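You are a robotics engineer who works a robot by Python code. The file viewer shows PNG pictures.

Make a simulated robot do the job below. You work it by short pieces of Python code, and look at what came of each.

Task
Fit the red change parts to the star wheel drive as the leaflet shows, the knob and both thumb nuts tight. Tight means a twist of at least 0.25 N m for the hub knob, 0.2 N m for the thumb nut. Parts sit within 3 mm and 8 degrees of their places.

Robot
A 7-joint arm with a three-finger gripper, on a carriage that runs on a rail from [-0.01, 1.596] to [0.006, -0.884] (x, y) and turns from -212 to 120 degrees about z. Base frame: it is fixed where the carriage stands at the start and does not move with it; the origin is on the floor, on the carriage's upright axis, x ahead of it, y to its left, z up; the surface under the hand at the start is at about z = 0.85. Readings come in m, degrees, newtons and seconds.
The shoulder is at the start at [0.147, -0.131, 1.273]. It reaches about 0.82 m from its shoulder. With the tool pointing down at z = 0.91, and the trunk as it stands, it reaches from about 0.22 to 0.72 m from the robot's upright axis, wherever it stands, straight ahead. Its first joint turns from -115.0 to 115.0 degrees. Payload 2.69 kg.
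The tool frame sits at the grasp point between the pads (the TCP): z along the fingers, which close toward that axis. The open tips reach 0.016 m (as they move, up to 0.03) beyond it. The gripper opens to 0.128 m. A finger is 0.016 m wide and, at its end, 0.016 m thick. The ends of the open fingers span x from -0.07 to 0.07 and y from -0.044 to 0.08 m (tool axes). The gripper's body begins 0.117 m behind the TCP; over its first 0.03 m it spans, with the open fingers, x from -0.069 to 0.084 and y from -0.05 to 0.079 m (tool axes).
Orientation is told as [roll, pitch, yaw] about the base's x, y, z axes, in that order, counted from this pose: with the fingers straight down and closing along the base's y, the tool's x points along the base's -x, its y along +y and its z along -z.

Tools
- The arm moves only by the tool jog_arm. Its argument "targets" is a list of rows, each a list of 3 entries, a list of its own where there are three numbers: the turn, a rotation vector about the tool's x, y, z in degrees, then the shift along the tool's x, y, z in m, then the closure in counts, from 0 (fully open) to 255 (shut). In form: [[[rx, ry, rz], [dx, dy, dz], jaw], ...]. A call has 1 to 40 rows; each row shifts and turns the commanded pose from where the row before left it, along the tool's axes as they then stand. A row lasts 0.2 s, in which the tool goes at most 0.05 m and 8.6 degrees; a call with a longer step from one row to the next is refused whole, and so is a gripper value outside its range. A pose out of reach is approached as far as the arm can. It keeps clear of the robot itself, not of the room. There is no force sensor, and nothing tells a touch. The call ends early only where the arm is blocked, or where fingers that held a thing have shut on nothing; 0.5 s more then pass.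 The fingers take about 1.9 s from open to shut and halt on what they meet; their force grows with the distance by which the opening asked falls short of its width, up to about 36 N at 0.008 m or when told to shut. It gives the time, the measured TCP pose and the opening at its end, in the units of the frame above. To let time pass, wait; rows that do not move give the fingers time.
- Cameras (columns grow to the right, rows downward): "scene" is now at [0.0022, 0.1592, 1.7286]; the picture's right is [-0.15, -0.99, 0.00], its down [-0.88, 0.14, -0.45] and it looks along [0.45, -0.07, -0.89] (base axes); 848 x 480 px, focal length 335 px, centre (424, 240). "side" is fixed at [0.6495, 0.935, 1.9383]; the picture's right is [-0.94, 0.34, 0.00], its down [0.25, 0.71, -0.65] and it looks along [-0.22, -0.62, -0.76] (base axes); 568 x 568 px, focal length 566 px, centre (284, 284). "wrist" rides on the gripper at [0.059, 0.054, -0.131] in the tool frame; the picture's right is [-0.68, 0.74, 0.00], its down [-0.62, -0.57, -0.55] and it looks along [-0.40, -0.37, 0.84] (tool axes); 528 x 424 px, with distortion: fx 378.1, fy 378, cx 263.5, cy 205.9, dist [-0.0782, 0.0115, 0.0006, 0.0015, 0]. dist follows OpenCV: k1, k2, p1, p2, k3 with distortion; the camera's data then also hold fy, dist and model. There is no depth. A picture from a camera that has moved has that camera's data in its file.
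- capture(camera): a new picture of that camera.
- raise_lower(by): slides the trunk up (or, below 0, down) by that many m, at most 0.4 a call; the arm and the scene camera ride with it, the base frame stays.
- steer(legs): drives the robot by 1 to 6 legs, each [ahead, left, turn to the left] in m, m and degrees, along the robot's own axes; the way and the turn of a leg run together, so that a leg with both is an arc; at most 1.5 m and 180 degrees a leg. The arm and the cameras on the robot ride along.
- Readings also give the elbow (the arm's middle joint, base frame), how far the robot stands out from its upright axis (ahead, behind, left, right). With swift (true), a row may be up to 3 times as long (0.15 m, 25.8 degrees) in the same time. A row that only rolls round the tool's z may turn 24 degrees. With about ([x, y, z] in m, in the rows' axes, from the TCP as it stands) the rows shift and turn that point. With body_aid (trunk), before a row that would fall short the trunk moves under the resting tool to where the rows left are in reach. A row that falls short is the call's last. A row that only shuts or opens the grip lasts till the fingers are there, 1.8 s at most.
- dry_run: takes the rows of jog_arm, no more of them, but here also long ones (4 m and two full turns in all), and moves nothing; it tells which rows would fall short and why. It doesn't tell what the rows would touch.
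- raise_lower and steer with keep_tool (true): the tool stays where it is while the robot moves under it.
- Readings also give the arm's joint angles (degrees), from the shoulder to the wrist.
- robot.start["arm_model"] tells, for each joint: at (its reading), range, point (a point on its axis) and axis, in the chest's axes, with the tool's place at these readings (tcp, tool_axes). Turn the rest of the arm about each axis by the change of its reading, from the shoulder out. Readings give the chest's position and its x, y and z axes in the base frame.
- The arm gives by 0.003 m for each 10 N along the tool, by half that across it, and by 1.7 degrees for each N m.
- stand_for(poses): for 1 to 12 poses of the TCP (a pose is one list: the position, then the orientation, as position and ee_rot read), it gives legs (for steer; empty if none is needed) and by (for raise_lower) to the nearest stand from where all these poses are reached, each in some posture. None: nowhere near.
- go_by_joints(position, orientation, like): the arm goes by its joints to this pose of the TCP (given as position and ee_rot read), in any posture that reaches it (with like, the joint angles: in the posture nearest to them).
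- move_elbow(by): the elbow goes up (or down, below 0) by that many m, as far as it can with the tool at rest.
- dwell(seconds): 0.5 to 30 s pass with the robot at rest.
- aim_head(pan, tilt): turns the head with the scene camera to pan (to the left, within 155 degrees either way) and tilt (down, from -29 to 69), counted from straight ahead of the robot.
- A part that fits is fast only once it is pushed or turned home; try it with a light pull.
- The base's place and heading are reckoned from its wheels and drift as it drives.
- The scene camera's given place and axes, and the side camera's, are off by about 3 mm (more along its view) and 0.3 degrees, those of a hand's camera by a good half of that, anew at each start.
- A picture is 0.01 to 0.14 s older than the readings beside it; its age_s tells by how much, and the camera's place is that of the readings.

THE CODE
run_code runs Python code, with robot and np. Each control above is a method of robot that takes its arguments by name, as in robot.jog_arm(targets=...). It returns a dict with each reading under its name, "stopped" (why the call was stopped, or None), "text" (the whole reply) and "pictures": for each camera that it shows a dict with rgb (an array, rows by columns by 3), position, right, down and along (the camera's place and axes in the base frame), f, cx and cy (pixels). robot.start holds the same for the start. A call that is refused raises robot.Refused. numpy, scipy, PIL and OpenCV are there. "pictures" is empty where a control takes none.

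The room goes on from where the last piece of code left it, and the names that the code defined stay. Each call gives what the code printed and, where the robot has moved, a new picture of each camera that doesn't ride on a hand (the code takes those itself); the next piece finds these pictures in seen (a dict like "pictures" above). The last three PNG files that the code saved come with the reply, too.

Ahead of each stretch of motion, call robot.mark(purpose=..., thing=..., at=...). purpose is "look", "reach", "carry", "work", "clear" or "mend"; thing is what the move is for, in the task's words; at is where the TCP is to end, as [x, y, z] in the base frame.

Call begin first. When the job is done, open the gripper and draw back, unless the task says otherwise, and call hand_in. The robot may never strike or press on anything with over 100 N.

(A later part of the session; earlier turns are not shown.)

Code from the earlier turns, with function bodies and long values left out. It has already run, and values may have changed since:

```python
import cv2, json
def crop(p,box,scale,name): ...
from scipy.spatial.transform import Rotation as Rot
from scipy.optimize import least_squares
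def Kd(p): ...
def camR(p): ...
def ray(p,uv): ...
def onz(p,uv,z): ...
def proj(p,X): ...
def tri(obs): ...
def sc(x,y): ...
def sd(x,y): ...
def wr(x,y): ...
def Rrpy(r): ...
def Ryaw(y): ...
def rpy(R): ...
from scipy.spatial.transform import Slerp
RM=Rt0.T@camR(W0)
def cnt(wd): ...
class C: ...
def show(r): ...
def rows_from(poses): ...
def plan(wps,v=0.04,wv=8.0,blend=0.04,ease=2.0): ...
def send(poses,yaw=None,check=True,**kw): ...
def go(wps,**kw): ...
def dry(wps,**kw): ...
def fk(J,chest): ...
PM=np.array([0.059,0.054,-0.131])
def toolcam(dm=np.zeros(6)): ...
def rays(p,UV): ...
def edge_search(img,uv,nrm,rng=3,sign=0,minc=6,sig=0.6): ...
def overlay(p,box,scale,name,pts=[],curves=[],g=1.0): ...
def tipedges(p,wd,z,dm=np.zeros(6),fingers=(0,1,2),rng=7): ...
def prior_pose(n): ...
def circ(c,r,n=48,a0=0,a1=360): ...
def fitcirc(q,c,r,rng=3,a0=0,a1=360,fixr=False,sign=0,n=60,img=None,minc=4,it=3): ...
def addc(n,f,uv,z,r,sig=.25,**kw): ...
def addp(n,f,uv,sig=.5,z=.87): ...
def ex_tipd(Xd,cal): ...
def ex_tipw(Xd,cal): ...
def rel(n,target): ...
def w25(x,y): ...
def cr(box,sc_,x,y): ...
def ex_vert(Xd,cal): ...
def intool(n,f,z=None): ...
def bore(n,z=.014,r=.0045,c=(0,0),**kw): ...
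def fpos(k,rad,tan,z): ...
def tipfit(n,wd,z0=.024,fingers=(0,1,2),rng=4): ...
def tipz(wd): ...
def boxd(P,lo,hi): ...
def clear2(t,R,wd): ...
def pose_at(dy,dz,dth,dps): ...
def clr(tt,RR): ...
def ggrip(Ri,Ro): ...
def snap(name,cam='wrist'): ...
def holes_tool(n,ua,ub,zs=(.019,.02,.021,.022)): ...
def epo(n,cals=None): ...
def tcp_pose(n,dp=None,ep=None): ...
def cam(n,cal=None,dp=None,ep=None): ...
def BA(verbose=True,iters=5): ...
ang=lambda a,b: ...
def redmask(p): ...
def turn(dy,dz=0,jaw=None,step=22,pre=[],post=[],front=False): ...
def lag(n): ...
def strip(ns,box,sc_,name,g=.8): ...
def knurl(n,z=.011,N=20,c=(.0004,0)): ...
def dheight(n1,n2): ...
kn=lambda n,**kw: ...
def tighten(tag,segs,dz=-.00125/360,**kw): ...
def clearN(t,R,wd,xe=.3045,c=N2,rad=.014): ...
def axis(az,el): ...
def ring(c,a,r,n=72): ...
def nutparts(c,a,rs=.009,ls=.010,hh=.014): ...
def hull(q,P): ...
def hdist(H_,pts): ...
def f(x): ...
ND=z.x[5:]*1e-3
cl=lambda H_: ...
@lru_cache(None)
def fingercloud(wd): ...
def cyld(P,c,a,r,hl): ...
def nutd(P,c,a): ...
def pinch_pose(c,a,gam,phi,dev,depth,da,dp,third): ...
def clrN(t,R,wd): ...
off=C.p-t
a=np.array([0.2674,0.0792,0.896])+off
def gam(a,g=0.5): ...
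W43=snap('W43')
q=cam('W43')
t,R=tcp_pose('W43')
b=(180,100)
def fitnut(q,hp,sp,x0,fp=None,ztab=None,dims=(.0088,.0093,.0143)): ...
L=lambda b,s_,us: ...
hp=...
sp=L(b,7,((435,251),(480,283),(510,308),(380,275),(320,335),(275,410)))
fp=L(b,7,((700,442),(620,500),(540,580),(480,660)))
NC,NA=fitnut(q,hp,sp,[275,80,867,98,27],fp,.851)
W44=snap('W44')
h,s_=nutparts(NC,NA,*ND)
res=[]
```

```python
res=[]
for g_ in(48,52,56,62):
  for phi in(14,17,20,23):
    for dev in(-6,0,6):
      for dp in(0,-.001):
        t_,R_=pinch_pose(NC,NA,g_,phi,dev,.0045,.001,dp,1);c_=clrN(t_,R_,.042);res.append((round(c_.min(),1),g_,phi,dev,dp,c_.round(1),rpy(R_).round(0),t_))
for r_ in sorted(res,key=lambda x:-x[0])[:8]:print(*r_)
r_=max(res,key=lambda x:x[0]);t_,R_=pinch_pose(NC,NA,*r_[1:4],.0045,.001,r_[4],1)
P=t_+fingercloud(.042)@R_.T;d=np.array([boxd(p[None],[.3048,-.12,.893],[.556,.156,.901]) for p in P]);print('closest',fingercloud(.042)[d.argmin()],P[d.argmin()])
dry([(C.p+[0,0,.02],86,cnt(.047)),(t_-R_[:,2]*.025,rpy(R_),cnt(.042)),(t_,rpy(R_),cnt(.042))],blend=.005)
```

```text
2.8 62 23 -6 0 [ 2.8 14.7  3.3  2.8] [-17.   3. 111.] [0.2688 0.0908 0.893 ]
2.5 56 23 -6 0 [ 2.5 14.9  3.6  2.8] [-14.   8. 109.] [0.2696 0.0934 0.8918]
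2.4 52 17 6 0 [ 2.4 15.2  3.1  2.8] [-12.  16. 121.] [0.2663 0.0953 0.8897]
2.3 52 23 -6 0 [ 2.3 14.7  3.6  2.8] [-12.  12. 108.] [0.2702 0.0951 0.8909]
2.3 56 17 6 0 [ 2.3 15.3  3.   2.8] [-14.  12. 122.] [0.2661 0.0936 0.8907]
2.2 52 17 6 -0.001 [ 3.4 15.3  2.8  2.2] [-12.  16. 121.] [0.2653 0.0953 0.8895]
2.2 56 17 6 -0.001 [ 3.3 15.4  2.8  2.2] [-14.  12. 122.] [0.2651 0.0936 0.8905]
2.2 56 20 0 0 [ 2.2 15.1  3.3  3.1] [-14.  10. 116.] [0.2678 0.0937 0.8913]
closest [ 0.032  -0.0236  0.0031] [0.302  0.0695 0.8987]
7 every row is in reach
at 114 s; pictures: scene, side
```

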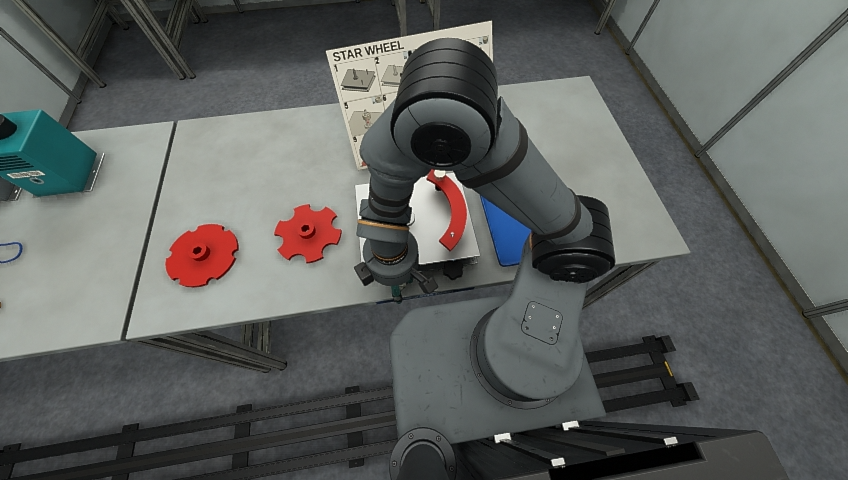

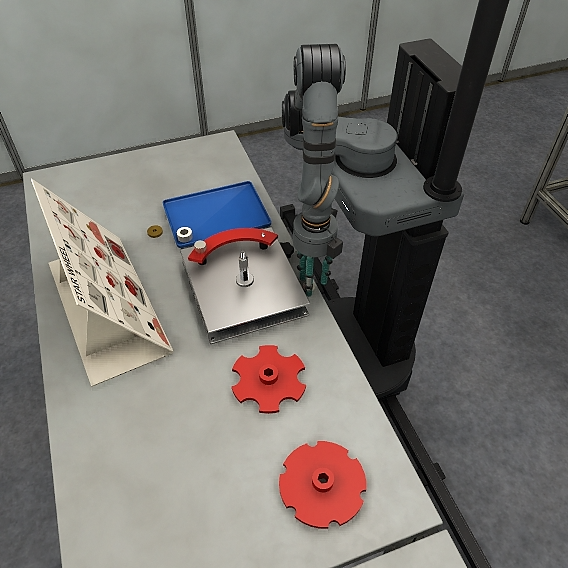

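```python
tP,RP=pinch_pose(NC,NA,51,20,0,.0055,.001,0,1);print(tP,rpy(RP),clrN(tP,RP,.042))
off=np.array([.0006,.0007,-.0006])
wps=[(C.p+[0,.001,.021],[0,0,88],cnt(.047)),(tP+off-RP[:,2]*.026,rpy(RP),cnt(.042)),(tP+off-RP[:,2]*.016,rpy(RP),cnt(.042))]
ps,y=plan(wps,blend=.008,v=.012,ease=1.5)
cs=np.array([clrN(a-off,b_,round(.128*(1-j/255),3)) for a,b_,j in ps]);print(cs.round(1))
assert cs.min()>1.8
robot.mark(purpose='mend',thing='second thumb nut',at=tP.tolist())
r=send(ps,y)
W45=snap('W45');q=cam('W45');t,R=tcp_pose('W45');h,s_=nutparts(NC,NA,*ND);print(C.p-t)
overlay(W45,(180,70,340,210),7,'a.png',curves=[cl(hull(q,h)),cl(hull(q,s_))],g=.55)
```

```text
[0.2686 0.0956 0.8891] [-11.6766  14.5971 114.7167] [ 1.8241 13.936   2.381   3.1153]
[[ 6.5 19.  17.8  5. ]
 [11.1 26.1 26.4  8.6]
 [13.1 33.9 33.1 13.2]
 [10.5 35.6 31.8 13.2]
 [ 8.1 36.6 29.6 12.2]
 [ 5.9 37.1 26.7 11.6]
 [ 3.7 32.6 20.3  8.3]
 [ 3.3 29.8 17.5  6.6]]
t 116.3 stop None pos [0.2653, 0.0974, 0.9035] rot [-11.5, 14.4, 114.9] w 0.0442 J [22.8, -116.8, 38.1, 127.6, -43.7, 32.8, 2.4] chest 1.1833
   cmd [0.2646 0.0986 0.9036] [-11.68  14.6  114.72] 171
[ 0.0005  0.0012 -0.0008]
at 116 s; pictures: scene, side, a.png
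```

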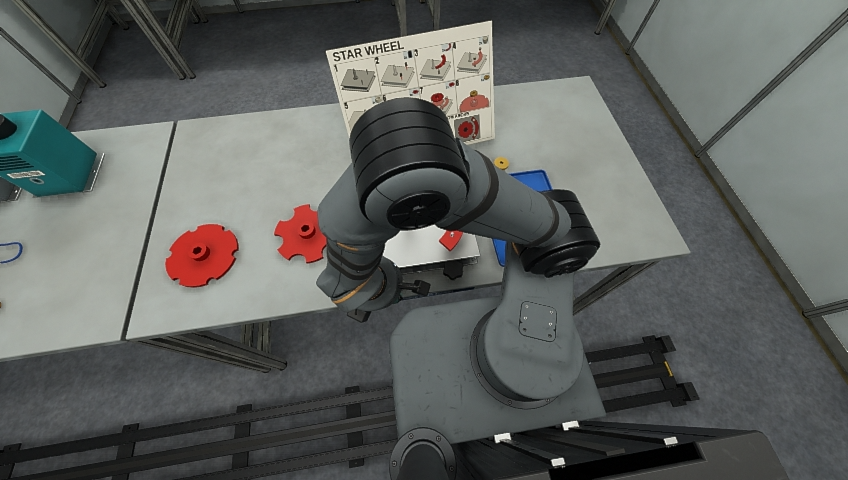

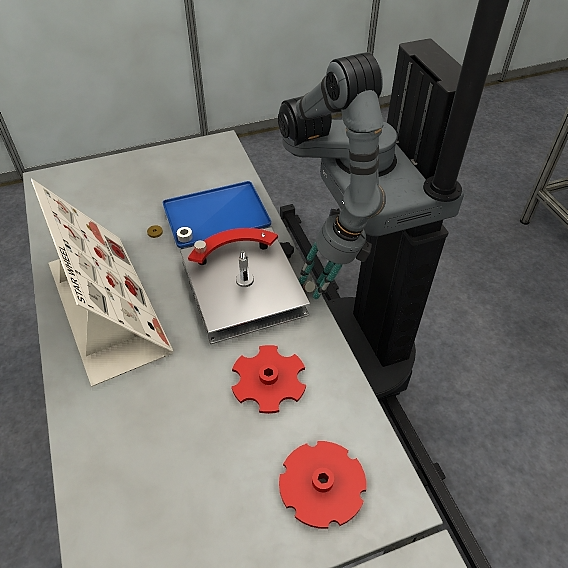

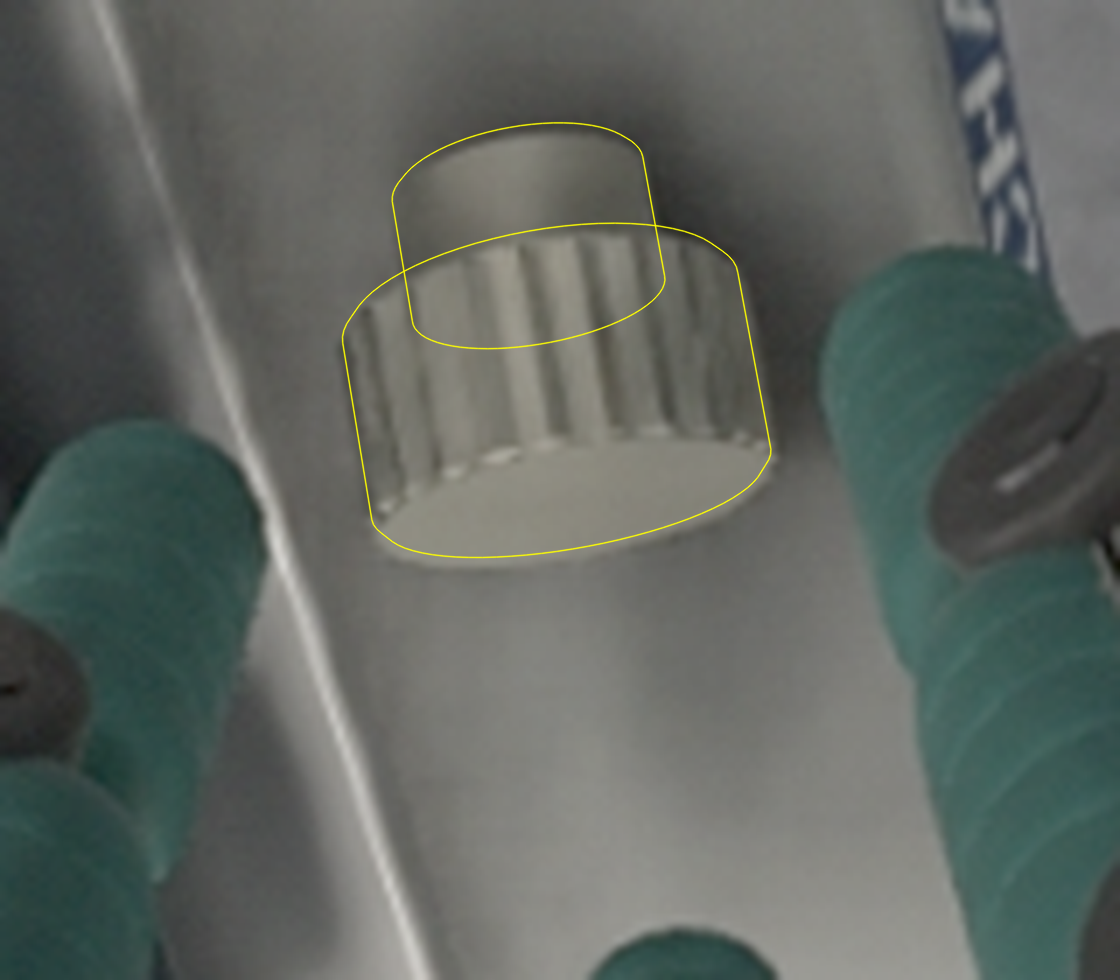

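```python
tg=tP+[.0004,.0015,-.0007]
ps=[(C.p+(tg-C.p)*f,RP,cnt(.0408)) for f in(.12,.4,.7,.92,1)]+[(tg,RP,cnt(.028))]
r=send(ps)
W46=snap('W46');q=cam('W46');t,R=tcp_pose('W46');h,s_=nutparts(NC,NA,*ND);print(C.p-t)
overlay(W46,(180,70,340,210),7,'a.png',curves=[cl(hull(q,h)),cl(hull(q,s_))],g=.55)
```

```text
t 118.5 stop None pos [0.2674, 0.0957, 0.8889] rot [-11.5, 14.4, 114.9] w 0.0333 J [24.5, -117.5, 41.3, 126.5, -46.2, 30.7, 5.3] chest 1.1833
   cmd [0.269  0.0971 0.8884] [-11.68  14.6  114.72] 199
[ 0.0019  0.0012 -0.0012]
at 119 s; pictures: scene, side, a.png
```

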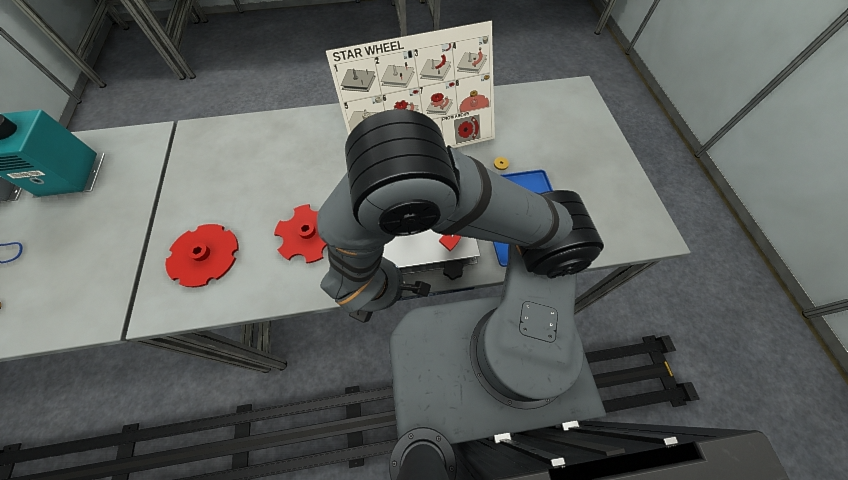

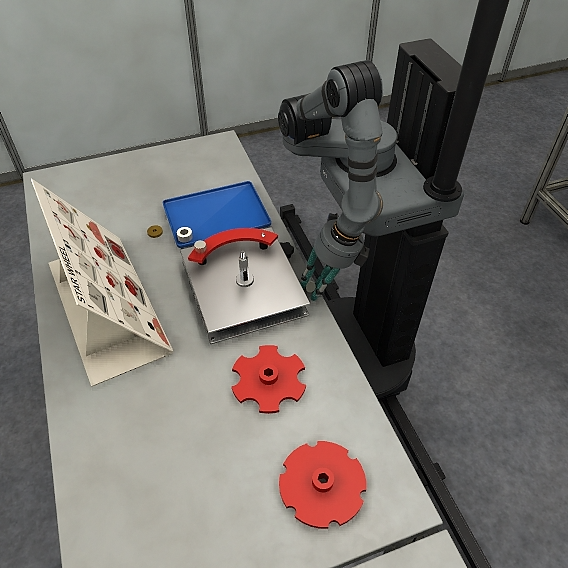

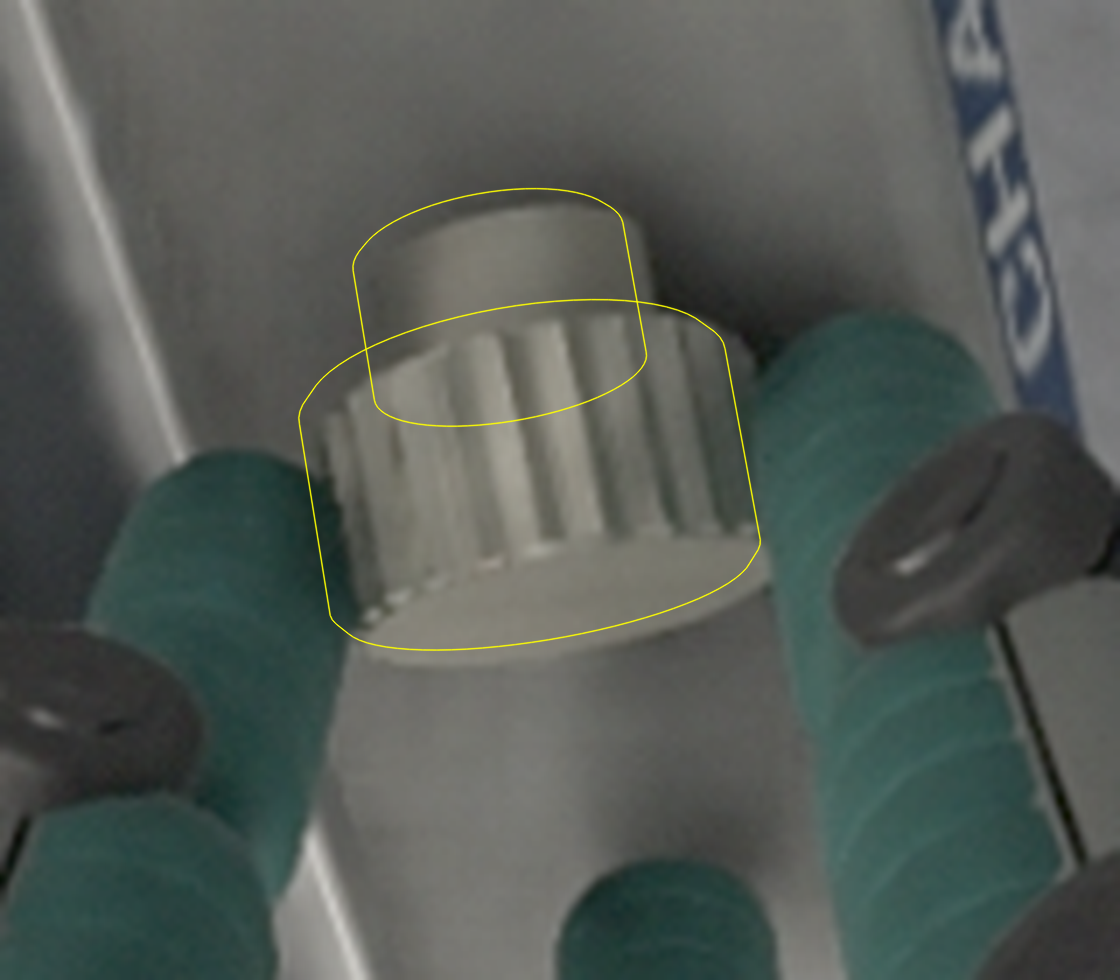

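```python
b=(180,70)
hp=L(b,7,((322,420),(380,372),(450,342),(540,320),(630,313),(700,324),(750,355),(770,570),(720,612),(620,648),(520,664),(420,664),(370,648),(338,520)))
sp=L(b,7,((385,268),(440,228),(510,207),(580,203),(635,228),(652,290)))
fp=L(b,7,((420,595),(500,568),(600,542),(700,536)))
NC2,NA2=fitnut(q,hp,sp,[273,80,867,99,30],fp,.851)
nc_t=R.T@(NC2-t);na_t=R.T@NA2;print(nc_t,np.degrees(np.arccos(-na_t[2])))
def upright(az):
    hz=np.array([0,0,-1.]);hz-=na_t*(hz@na_t);hz/=np.linalg.norm(hz);hw=axis(az,0);Z=np.array([0,0,1.])
    return np.c_[Z,hw,np.cross(Z,hw)]@np.c_[na_t,hz,np.cross(na_t,hz)].T
def carryN(c,az,via):
    Ru=upright(az);sl=Slerp([0,1],Rot.from_matrix([RP,Ru]));w=[(C.p-RP[:,2]*.06+[-.003,0,0],rpy(RP),C.jaw)]
    def uw(R_):
        e=rpy(R_);e[2]=(e[2]-115+180)%360-180+115;return e
    for f_,p in via:
        R_=sl(f_).as_matrix();w.append((np.array(p)-R_@nc_t,uw(R_),C.jaw))
    w.append((np.array(c)-Ru@nc_t,uw(Ru),C.jaw));return w
cands={'deck near -110':carryN([.345,.125,.925],-110,[(.5,[.31,.11,.97])]),
'deck far 185':carryN([.51,.12,.925],185,[(.3,[.32,.12,.975]),(1,[.50,.12,.96])]),
'deck mid 185':carryN([.47,.125,.925],185,[(.3,[.32,.12,.975]),(1,[.46,.125,.96])]),
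'tray -90':carryN([.42,-.235,.88],-90,[(.15,[.29,.06,1.0]),(.6,[.38,-.1,1.0]),(1,[.42,-.23,.95])]),
'tray -70':carryN([.40,-.235,.88],-70,[(.15,[.29,.06,1.0]),(.6,[.37,-.1,1.0]),(1,[.40,-.23,.95])])}
for k,w in cands.items():print(k,w[-1][1]);dry(w,blend=.04)
```

```text
[273.7366  80.22   866.0566  99.0986  30.6854] [ 2.8 -0.4 -0.5 -0.3 -0.2 -0.4  2.8 -2.4 -0.1  1.2  0.5 -0.4  0.6 -0.3 -1.4 -0.9 -0.1  0.6 -0.6  0.2  0.1 -0.6  1.1  0.9 -0.1 -3.3]
[0.0106 0.006  0.0263] 50.19246428650641
deck near -110 [-30.0649 -42.2911 110.7039]
11 would fall short: row 7, 8, 9, 10, 11 (row 7: joint 2 at its end (1 is at the shoulder); short by 0.007 m and 5.0 degrees; another posture of the arm reaches the last pose; with body_aid the robot looks for a place from which the rows are in reach)
deck far 185 [-30.0649 -42.2911  45.7039]
16 every row is in reach
deck mid 185 [-30.0649 -42.2911  45.7039]
16 every row is in reach
tray -90 [-30.0649 -42.2911 130.7039]
16 would fall short: row 11, 12, 13, 14, 15, 16 (row 11: the arm would meet the robot's body; short by 0.032 m and 5.0 degrees; another posture of the arm reaches the last pose; with body_aid the robot looks for a place from which the rows are in reach)
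tray -70 [-30.0649 -42.2911 150.7039]
16 would fall short: row 10, 11, 12, 13, 14, 15, 16 (row 10: joint 7 at its end (1 is at the shoulder); short by 0.01 m and 2.0 degrees; another posture of the arm reaches the last pose; with body_aid the robot looks for a place from which the rows are in reach)
at 119 s; pictures: scene, side
```

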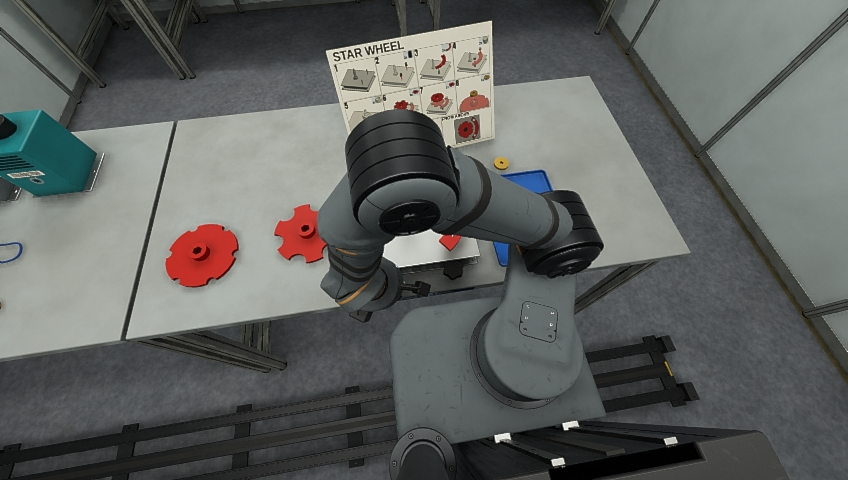

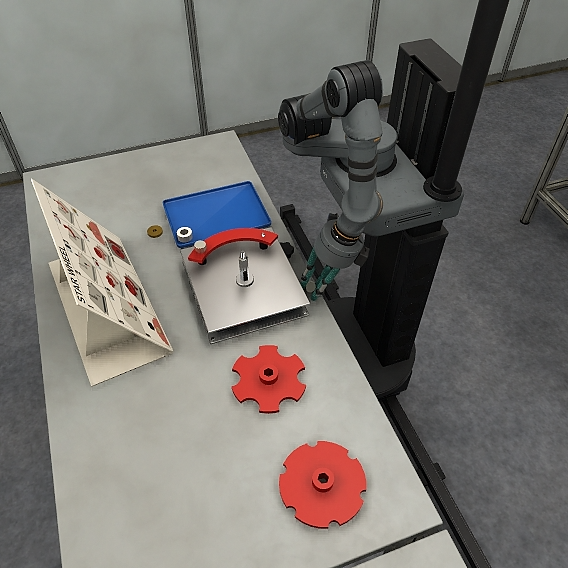

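```python
def bodycloud():
    P=[circ([0,0,z],.056,36) for z in np.linspace(-.117,-.2,6)]+[circ([0,0,z],.045,24) for z in np.linspace(-.2,-.3,5)]+[circ([0,0,z],.05,36) for z in np.linspace(-.06,-.117,5)]
    sph=np.array([axis(a,e) for a in range(0,360,30) for e in range(-75,90,25)])
    P+=[PM-RM[:,2]*.012+.028*sph,np.array([-.055,.025,-.14])+.025*sph];return np.vstack(P)
BC=bodycloud()
def clrD(t,R,wd,extra=None):
    P=t+np.vstack([fingercloud(wd),BC]+([extra] if extra is not None else []))@R.T;Z=np.array([0,0,1.])
    return np.array([boxd(P,[.3048,-.122,.893],[.556,.158,.901]),cyld(P,np.array([.4285,.039,.955]),Z,.011,.051),boxd(P,[.31,-.108,.93],[.55,-.02,.966]),P[:,2].min()-.851])*1e3
NT=np.vstack(nutparts(nc_t,na_t,*ND))
for c,az in(([.40,.125,.926],205),([.42,.125,.926],215),([.44,.125,.926],200),([.45,.125,.926],190)):
    w=carryN(c,az,[(.35,[.30,.11,.965]),(1,[c[0]-.005,c[1],.955])]);print(c,az,w[-1][1]);dry(w,blend=.03,v=.025)
    ps,y=plan(w,blend=.03,v=.025);print(np.array([clrD(a,b_,.0333,NT) for a,b_,_ in ps[1:]]).min(0).round(1))
```

```text
[0.4, 0.125, 0.926] 205 [-30.0649 -42.2911  65.7039]
15 every row is in reach
[ 8.  42.8 63.  16.6]
[0.42, 0.125, 0.926] 215 [-30.0649 -42.2911  75.7039]
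14 would fall short: row 14 (row 14: joint 5 at its end (1 is at the shoulder); short by 0.004 m and 0.0 degrees; another posture of the arm reaches the last pose; with body_aid the robot looks for a place from which the rows are in reach)
[ 8.7 17.  49.4 19.7]
[0.44, 0.125, 0.926] 200 [-30.0649 -42.2911  60.7039]
15 every row is in reach
[ 8.7 19.2 70.3 20.8]
[0.45, 0.125, 0.926] 190 [-30.0649 -42.2911  50.7039]
16 every row is in reach
[ 8.7 24.7 86.  19.3]
at 119 s; pictures: scene, side
```

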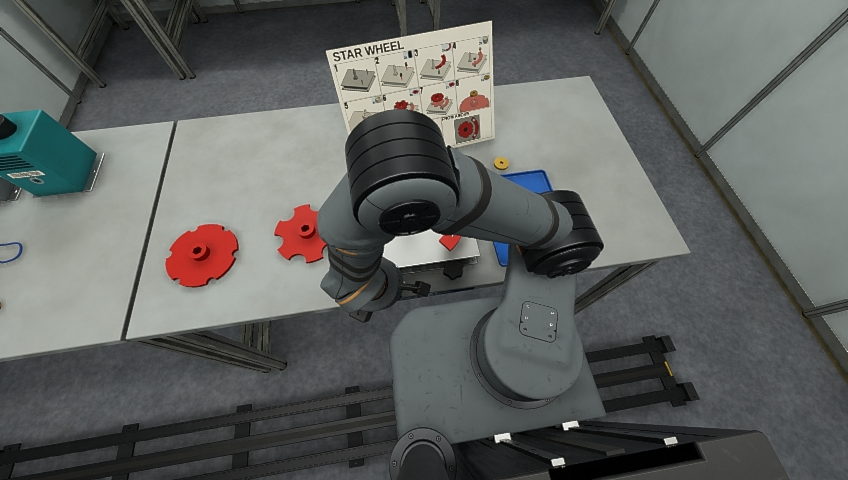

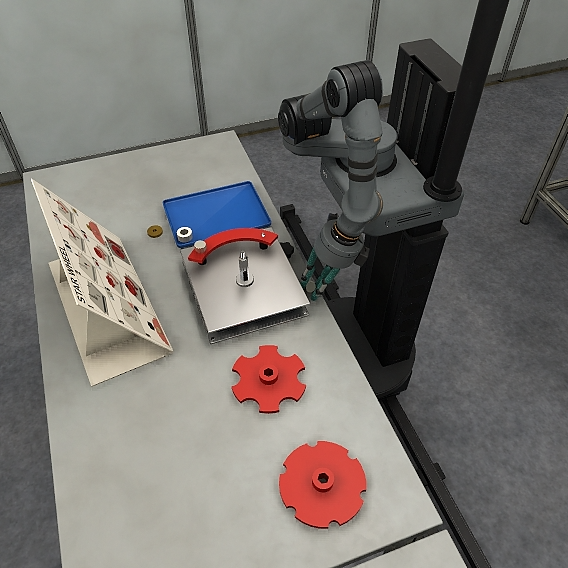

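```python
c=[.41,.122,.924];w=carryN(c,192,[(.35,[.30,.11,.965]),(1,[c[0]-.005,c[1],.952])]);ps,y=plan(w,blend=.03,v=.025)
print(np.array([clrD(a,b_,.0333,NT) for a,b_,_ in ps]).min(0).round(1))
robot.mark(purpose='mend',thing='second thumb nut',at=(ps[-1][0]-[0,0,.007]).tolist())
r=send(ps,y)
W47=snap('W47');q=cam('W47');t,R=tcp_pose('W47');h,s_=nutparts(t+R@nc_t,R@na_t,*ND);print(C.p-t,t+R@nc_t,R@na_t,s_[:,2].min())
overlay(W47,(130,20,390,240),5,'a.png',curves=[cl(hull(q,h)),cl(hull(q,s_))],g=.8)
```

```text
[ 6.6 43.  79.4  2.9]
t 122.1 stop None pos [0.397, 0.1187, 0.9502] rot [-30.1, -42.4, 52.9] w 0.0331 J [37.9, -127.3, 45.0, 133.5, -117.0, 58.3, 133.6] chest 1.1836
   cmd [0.3979 0.1193 0.9502] [-30.06 -42.29  52.7 ] 199
[ 0.0004  0.0006 -0.0011] [0.4096 0.1215 0.9251] [-0.0011 -0.0002  1.    ] 0.9087475142221235
at 122 s; pictures: scene, side, a.png
```

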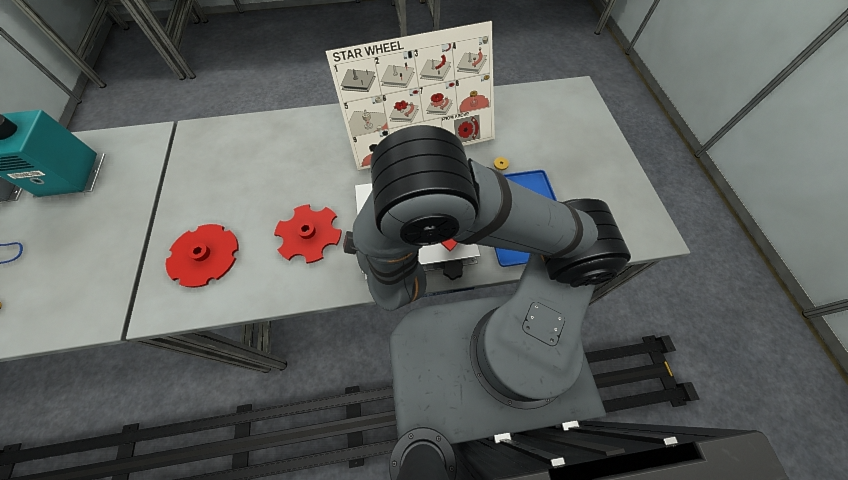

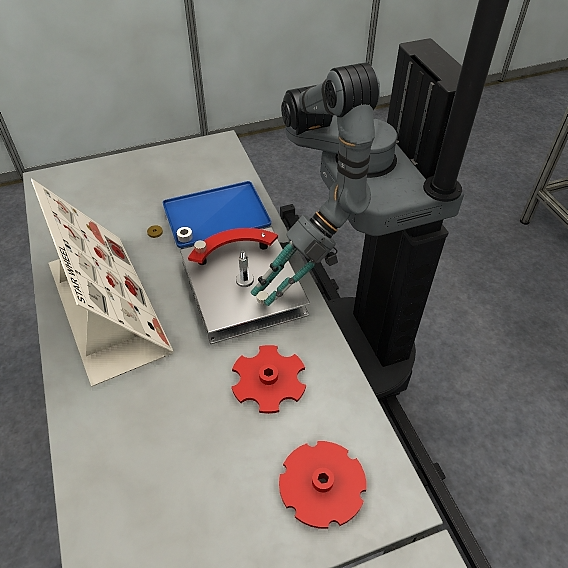

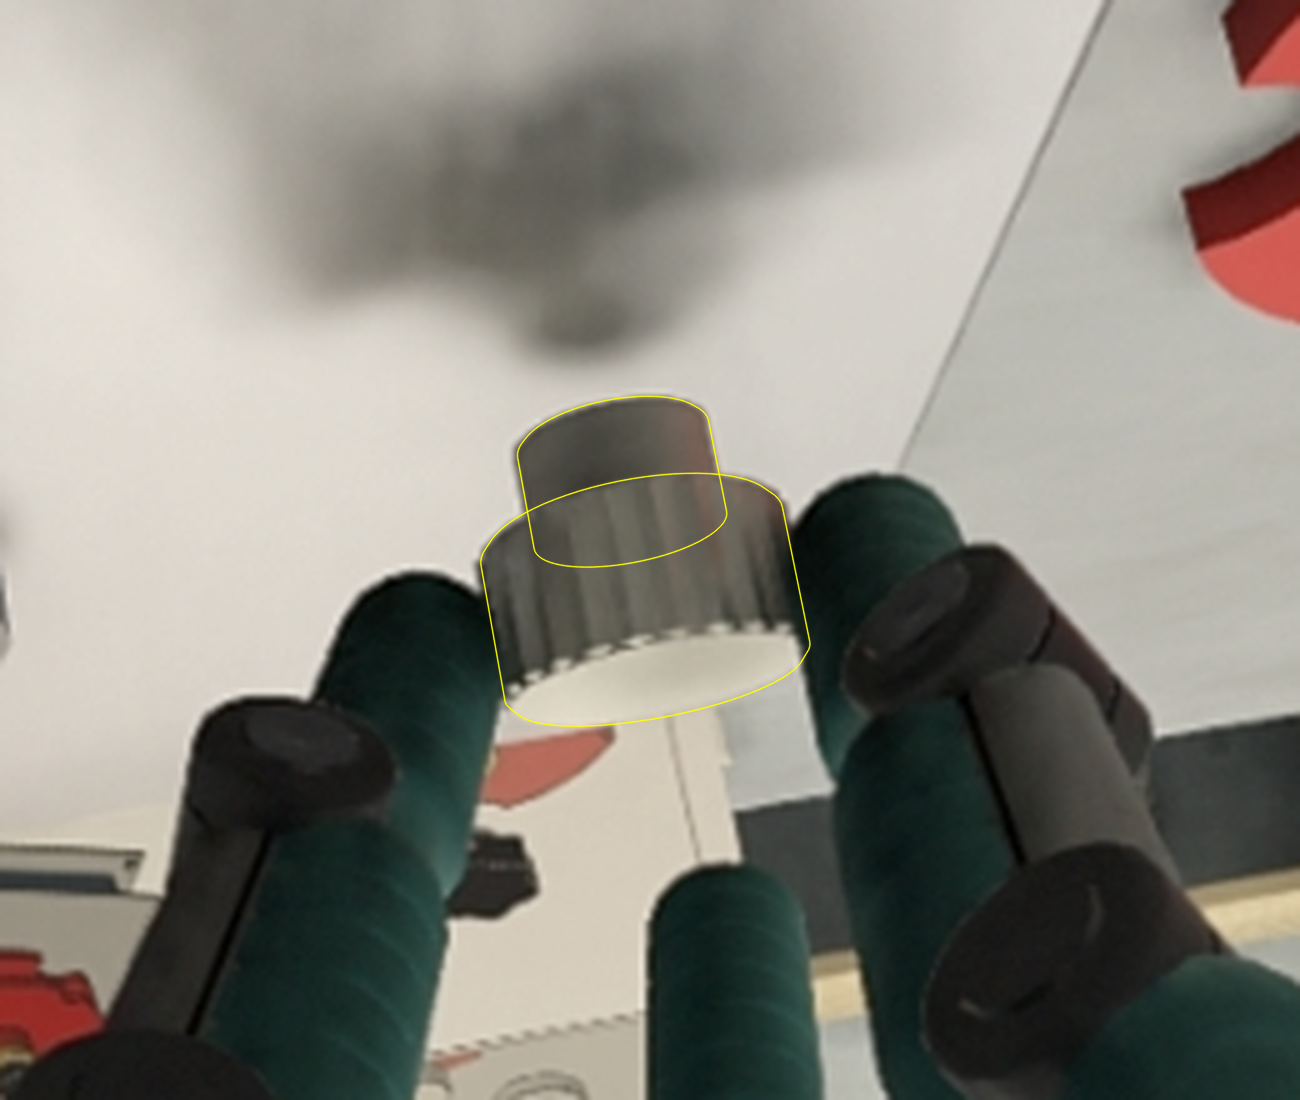

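```python
N2=t+R@nc_t;N2[2]=.901+.0237
p0=C.p.copy();R1=C.R.copy()
r=send([(p0-[0,0,d],R1,C.jaw) for d in(.002,.0055,.0075,.008)]+[(p0-[0,0,.008],R1,cnt(.046))])
W48=snap('W48');q=cam('W48');h,s_=nutparts(N2-[0,0,.00715],np.array([0,0,1.]),*ND)
overlay(W48,(130,20,390,240),4,'a.png',curves=[cl(hull(q,h)),cl(hull(q,s_))],g=.8)
wps=[(C.p-R1[:,2]*.012+[0,0,.022],rpy(R1),C.jaw),(np.r_[N2[:2],.975],105,cnt(.044))]
ps,y=plan(wps,blend=.008,v=.02,wv=8)
print([round(nutd(a+fingercloud(.045)@b_.T,N2-[0,0,.007],np.array([0,0,1.]))*1e3) for a,b_,_ in ps],np.array([clrD(a,b_,.045) for a,b_,_ in ps]).min(0).round(1))
print(max(np.linalg.norm(r_[0]) for r_ in rows_from(ps)))
```

```text
t 123.6 stop None pos [0.3986, 0.1197, 0.9422] rot [-30.2, -42.3, 52.9] w 0.0467 J [38.1, -127.6, 46.6, 132.9, -117.6, 58.5, 134.7] chest 1.1836
   cmd [0.3979 0.1193 0.9422] [-30.06 -42.29  52.7 ] 163
[4, 5, 13, 15, 15, 15, 16, 17, 18, 20, 22, 23, 23] [ 9.  23.  77.3 59. ]
9.307810383650926
at 124 s; pictures: scene, side, a.png
```

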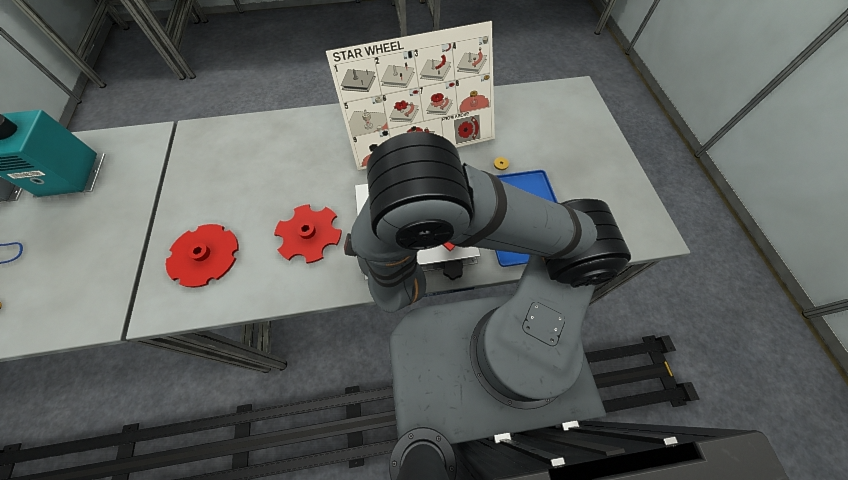

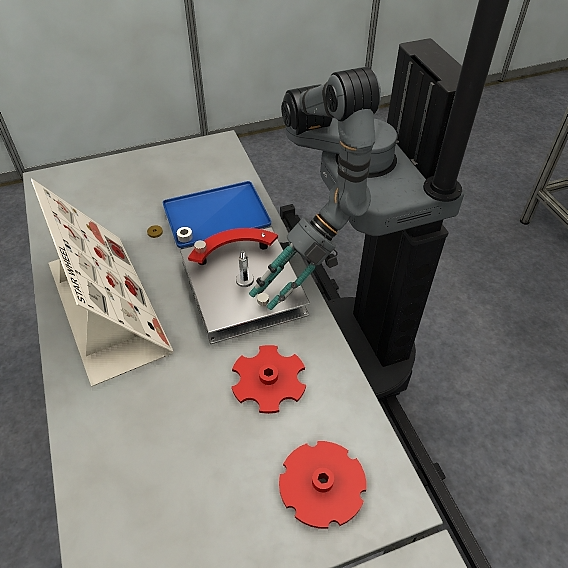

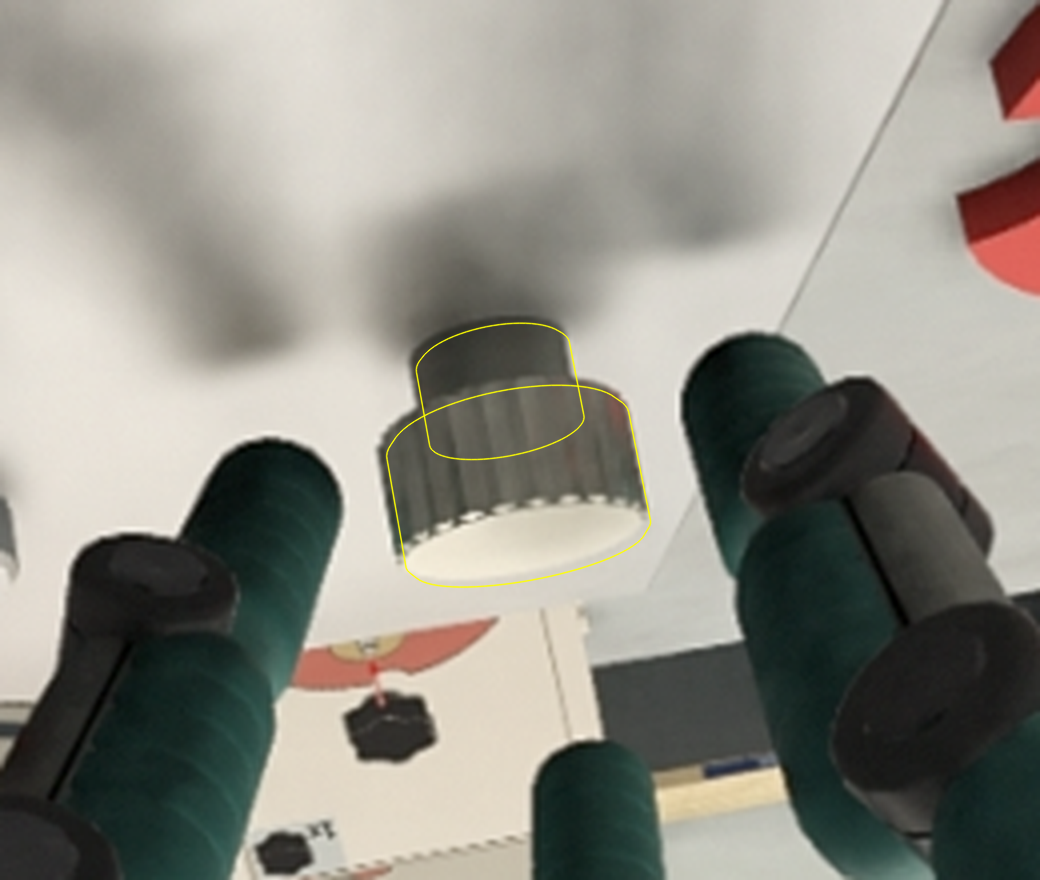

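```python
robot.mark(purpose='reach',thing='second thumb nut',at=[N2[0],N2[1],.9355])
r=go([(C.p-R1[:,2]*.012+[0,0,.022],rpy(R1),C.jaw),(np.r_[N2[:2],.968],105,cnt(.043))],blend=.008,v=.02,wv=7)
W49=snap('W49');q=cam('W49');t,R=tcp_pose('W49');crop(gam(W49['rgb'],.9),(0,0,528,424),2,'a.png')
c,r_,e,m=fitcirc(q,N2,.0136,sign=0,rng=3);print(c,r_,m,N2,C.p-t)
overlay(W49,(215,100,315,200),8,'b.png',pts=[e],curves=[proj(q,circ(c,r_))])
```

```text
t 129.7 stop None pos [0.4088, 0.1212, 0.9691] rot [-1.5, -2.0, 102.3] w 0.0439 J [-96.3, 88.1, 33.1, 107.0, -165.0, -44.8, 95.0] chest 1.184
   cmd [0.4096 0.1215 0.968 ] [  0.   0. 105.] 169
[0.4095 0.1215 0.9247] 0.013433618535508752 0.119776306616428 [0.4096 0.1215 0.9247] [ 0.0016  0.0007 -0.0012]
at 130 s; pictures: scene, side, a.png, b.png
```

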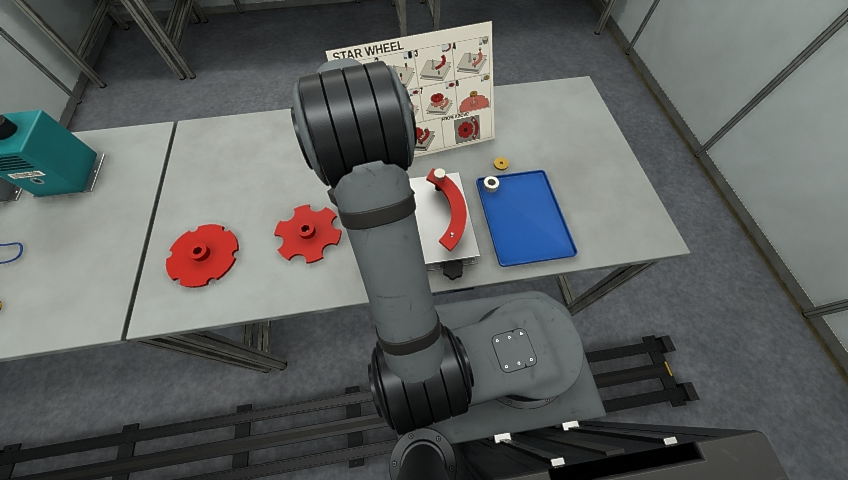

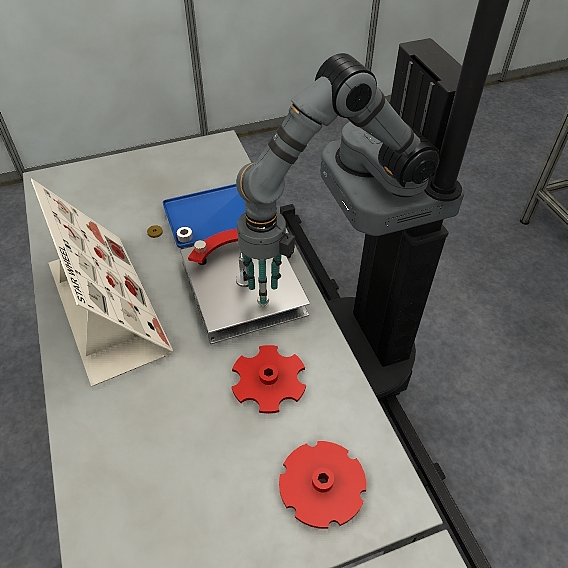

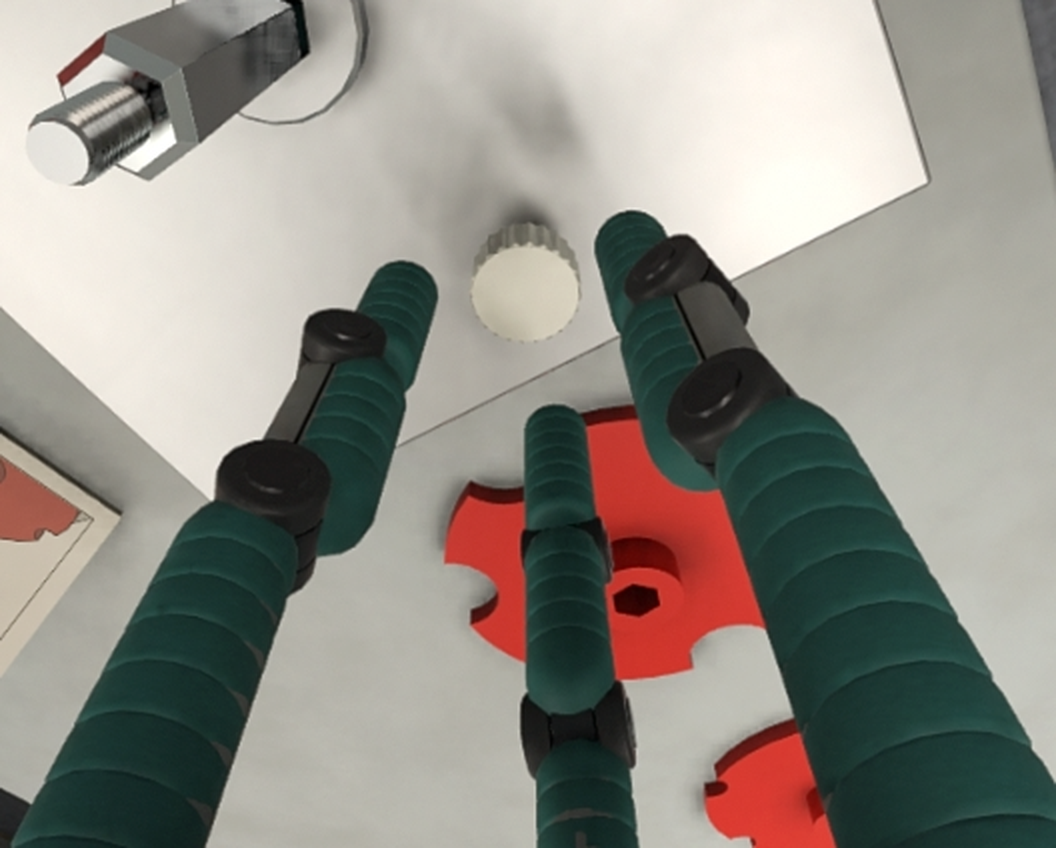

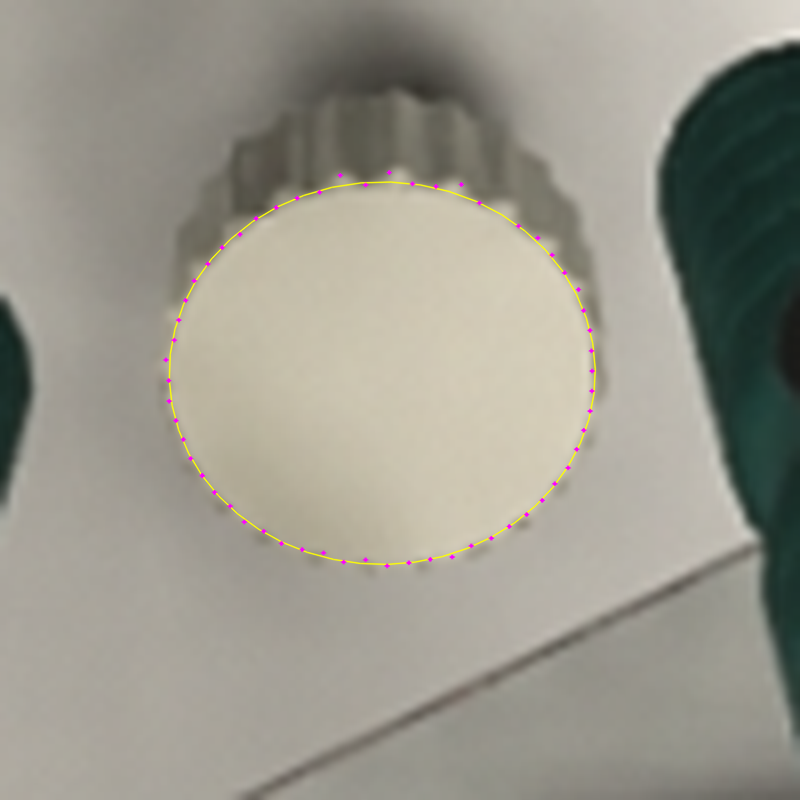

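```python
J0=np.array(r['joint angles']);ch=np.array(r['chest position']);print(fk(J0,ch)[0],r['position'])
def ik(p,R,J,j1):
    f=lambda x:np.r_[(fk(x,ch)[0]-p)*1e3,Rot.from_matrix(fk(x,ch)[1]@R.T).as_rotvec(degrees=True)*5,x[0]-j1]
    return least_squares(f,J).x
pu=np.r_[N2[:2],1.06]
Ju=ik(pu,Rrpy(r['ee_rot']),J0,-96);print(Ju.round(1))
for j1 in(-80,-55):
    Jt=ik(pu,Ryaw(105),[j1,-j1-10,20,110,-12,45,-100],j1);print(Jt.round(1))
    print(np.array([fk(Ju+(Jt-Ju)*f,ch)[0] for f in np.linspace(0,1,7)]).round(3).tolist())
for a in([0,0,105],[-3,-4,102],[-6,-8,102]):dry([(pu,a,C.jaw)],v=.03)
```

```text
[0.4074 0.1195 0.9694] [0.4088, 0.1212, 0.9691]
[ -96.    87.5   23.8   98.  -159.3  -66.7  103.1]
[ -80.    68.4   17.3  108.4  -17.2   63.5 -110.6]
[[0.41, 0.121, 1.06], [0.495, 0.223, 1.098], [0.585, 0.232, 1.159], [0.636, 0.165, 1.185], [0.615, 0.085, 1.154], [0.526, 0.06, 1.093], [0.41, 0.121, 1.06]]
[ -55.    35.4    7.9  122.3  -15.6   58.2 -101. ]
[[0.41, 0.121, 1.06], [0.488, 0.233, 1.097], [0.573, 0.256, 1.154], [0.627, 0.203, 1.178], [0.615, 0.126, 1.149], [0.533, 0.088, 1.092], [0.41, 0.121, 1.06]]
6 every row is in reach
6 every row is in reach
6 every row is in reach
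at 130 s; pictures: scene, side
```

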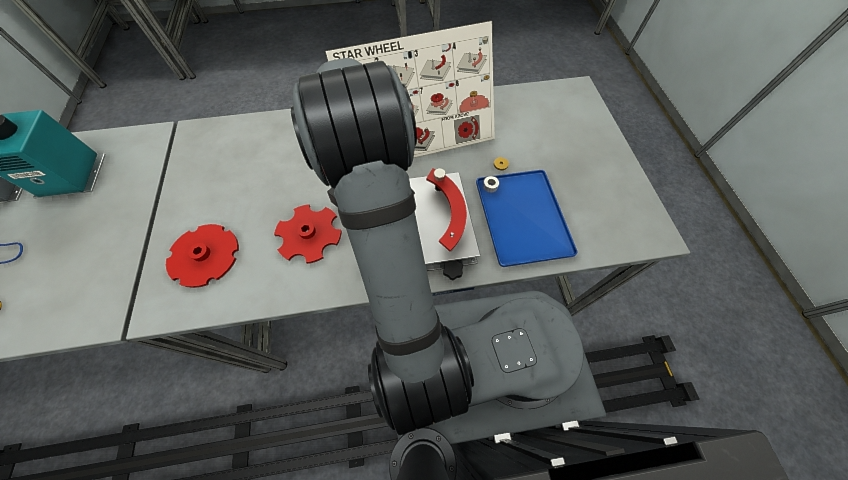

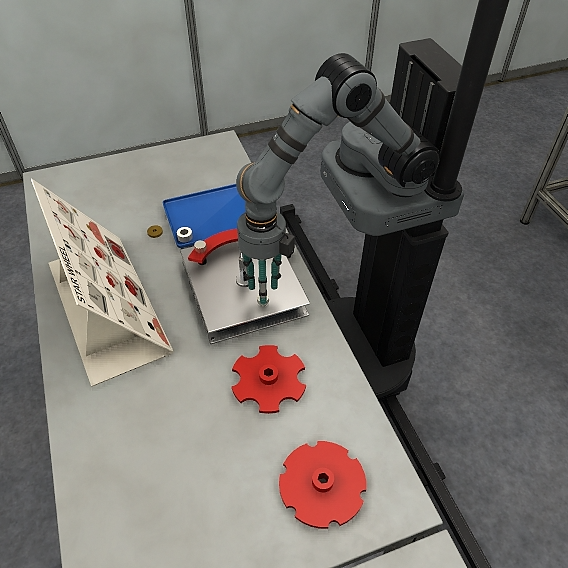

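```python
Ra=Rot.from_euler('y',-22,degrees=True).as_matrix()@Ryaw(103);Rb=Rot.from_euler('y',-15,degrees=True).as_matrix()@Ryaw(105)
pa=np.array([.44,.145,1.055]);pb=np.array([.43,.15,1.05])
Ra=Rot.from_euler('x',6,degrees=True).as_matrix()@Ra
Ja=ik(pa,Ra,J0,-96);Jb=ik(pb,Rb,[-60,45,20,110,-12,45,-100],-60);print(Ja.round(1),Jb.round(1))
print(np.array([fk(Ja+(Jb-Ja)*f,ch)[0] for f in np.linspace(0,1,7)]).round(3).tolist())
print(np.array([clrD(*fk(Ja+(Jb-Ja)*f,ch),.044) for f in np.linspace(0,1,12)]).min(0))
assert Ja[4]>-163
robot.mark(purpose='mend',thing='second thumb nut',at=[N2[0],N2[1],.965])
r=go([(pa,rpy(Ra),C.jaw)],v=.03,wv=7)
r=robot.go_by_joints(position=pb.tolist(),orientation=rpy(Rb).tolist(),like=Jb.tolist());C.p,C.R,C.yaw=pb.copy(),Rb,rpy(Rb)[2];show(r)
```

```text
[ -96.    84.1   14.8  120.  -170.7  -26.    94.3] [-60.   32.6   5.3 131.6 -22.6  35.3 -75.7]
[[0.44, 0.145, 1.055], [0.479, 0.199, 1.082], [0.518, 0.213, 1.108], [0.54, 0.193, 1.119], [0.534, 0.161, 1.106], [0.495, 0.141, 1.077], [0.43, 0.15, 1.05]]
[111.1953  78.9277 153.1319 161.1953]
Traceback (most recent call last):
  File "code77", line 8, in <module>
    assert Ja[4]>-163
           ^^^^^^^^^^
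AssertionError
at 130 s; pictures: none, as the robot has not moved
```

```python
f=lambda x:np.r_[(fk(x,ch)[0]-pa)*1e3,x[0]+96,x[4]+150,x[5]+32,rpy(fk(x,ch)[1])[2]-103]
Ja=least_squares(f,J0).x;Ra=fk(Ja,ch)[1];print(Ja.round(1),rpy(Ra))
print(np.array([fk(Ja+(Jb-Ja)*f,ch)[0] for f in np.linspace(0,1,7)]).round(3).tolist())
ps,y=plan([(pa,rpy(Ra),C.jaw)],v=.03,wv=7);cs=np.array([clrD(a,b_,.044) for a,b_,_ in ps]).min(0);print(cs);assert cs.min()>15
robot.mark(purpose='mend',thing='second thumb nut',at=[N2[0],N2[1],.965])
r=send(ps,y)
r=robot.go_by_joints(position=pb.tolist(),orientation=rpy(Rb).tolist(),like=Jb.tolist());C.p,C.R,C.yaw=pb.copy(),Rb,rpy(Rb)[2];show(r)
```

```text
[ -96.    90.3   16.4  117.4 -150.   -32.    74.6] [-21.1644  -7.8744 103.    ]
[[0.44, 0.145, 1.055], [0.49, 0.191, 1.086], [0.53, 0.2, 1.112], [0.549, 0.183, 1.119], [0.538, 0.157, 1.104], [0.497, 0.142, 1.076], [0.43, 0.15, 1.05]]
[ 40.9642  33.8521 105.0261  90.9642]
t 131.2 stop None pos [0.4383, 0.1387, 1.0575] rot [-22.8, -10.1, 100.7] w 0.0439 J [-93.4, 90.1, 13.6, 122.2, -143.2, -29.2, 67.4] chest 1.1845
   cmd [0.44  0.145 1.055] [-21.16  -7.87 103.  ] 169
t 134.6 stop None pos [0.4303, 0.1496, 1.051] rot [-14.4, 3.9, 104.6] w 0.0436 J [-57.8, 29.0, 4.5, 132.3, -23.5, 35.7, -73.8] chest 1.1837
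   cmd [0.43 0.15 1.05] [-14.51   3.84 104.51] 169
at 135 s; pictures: scene, side
```

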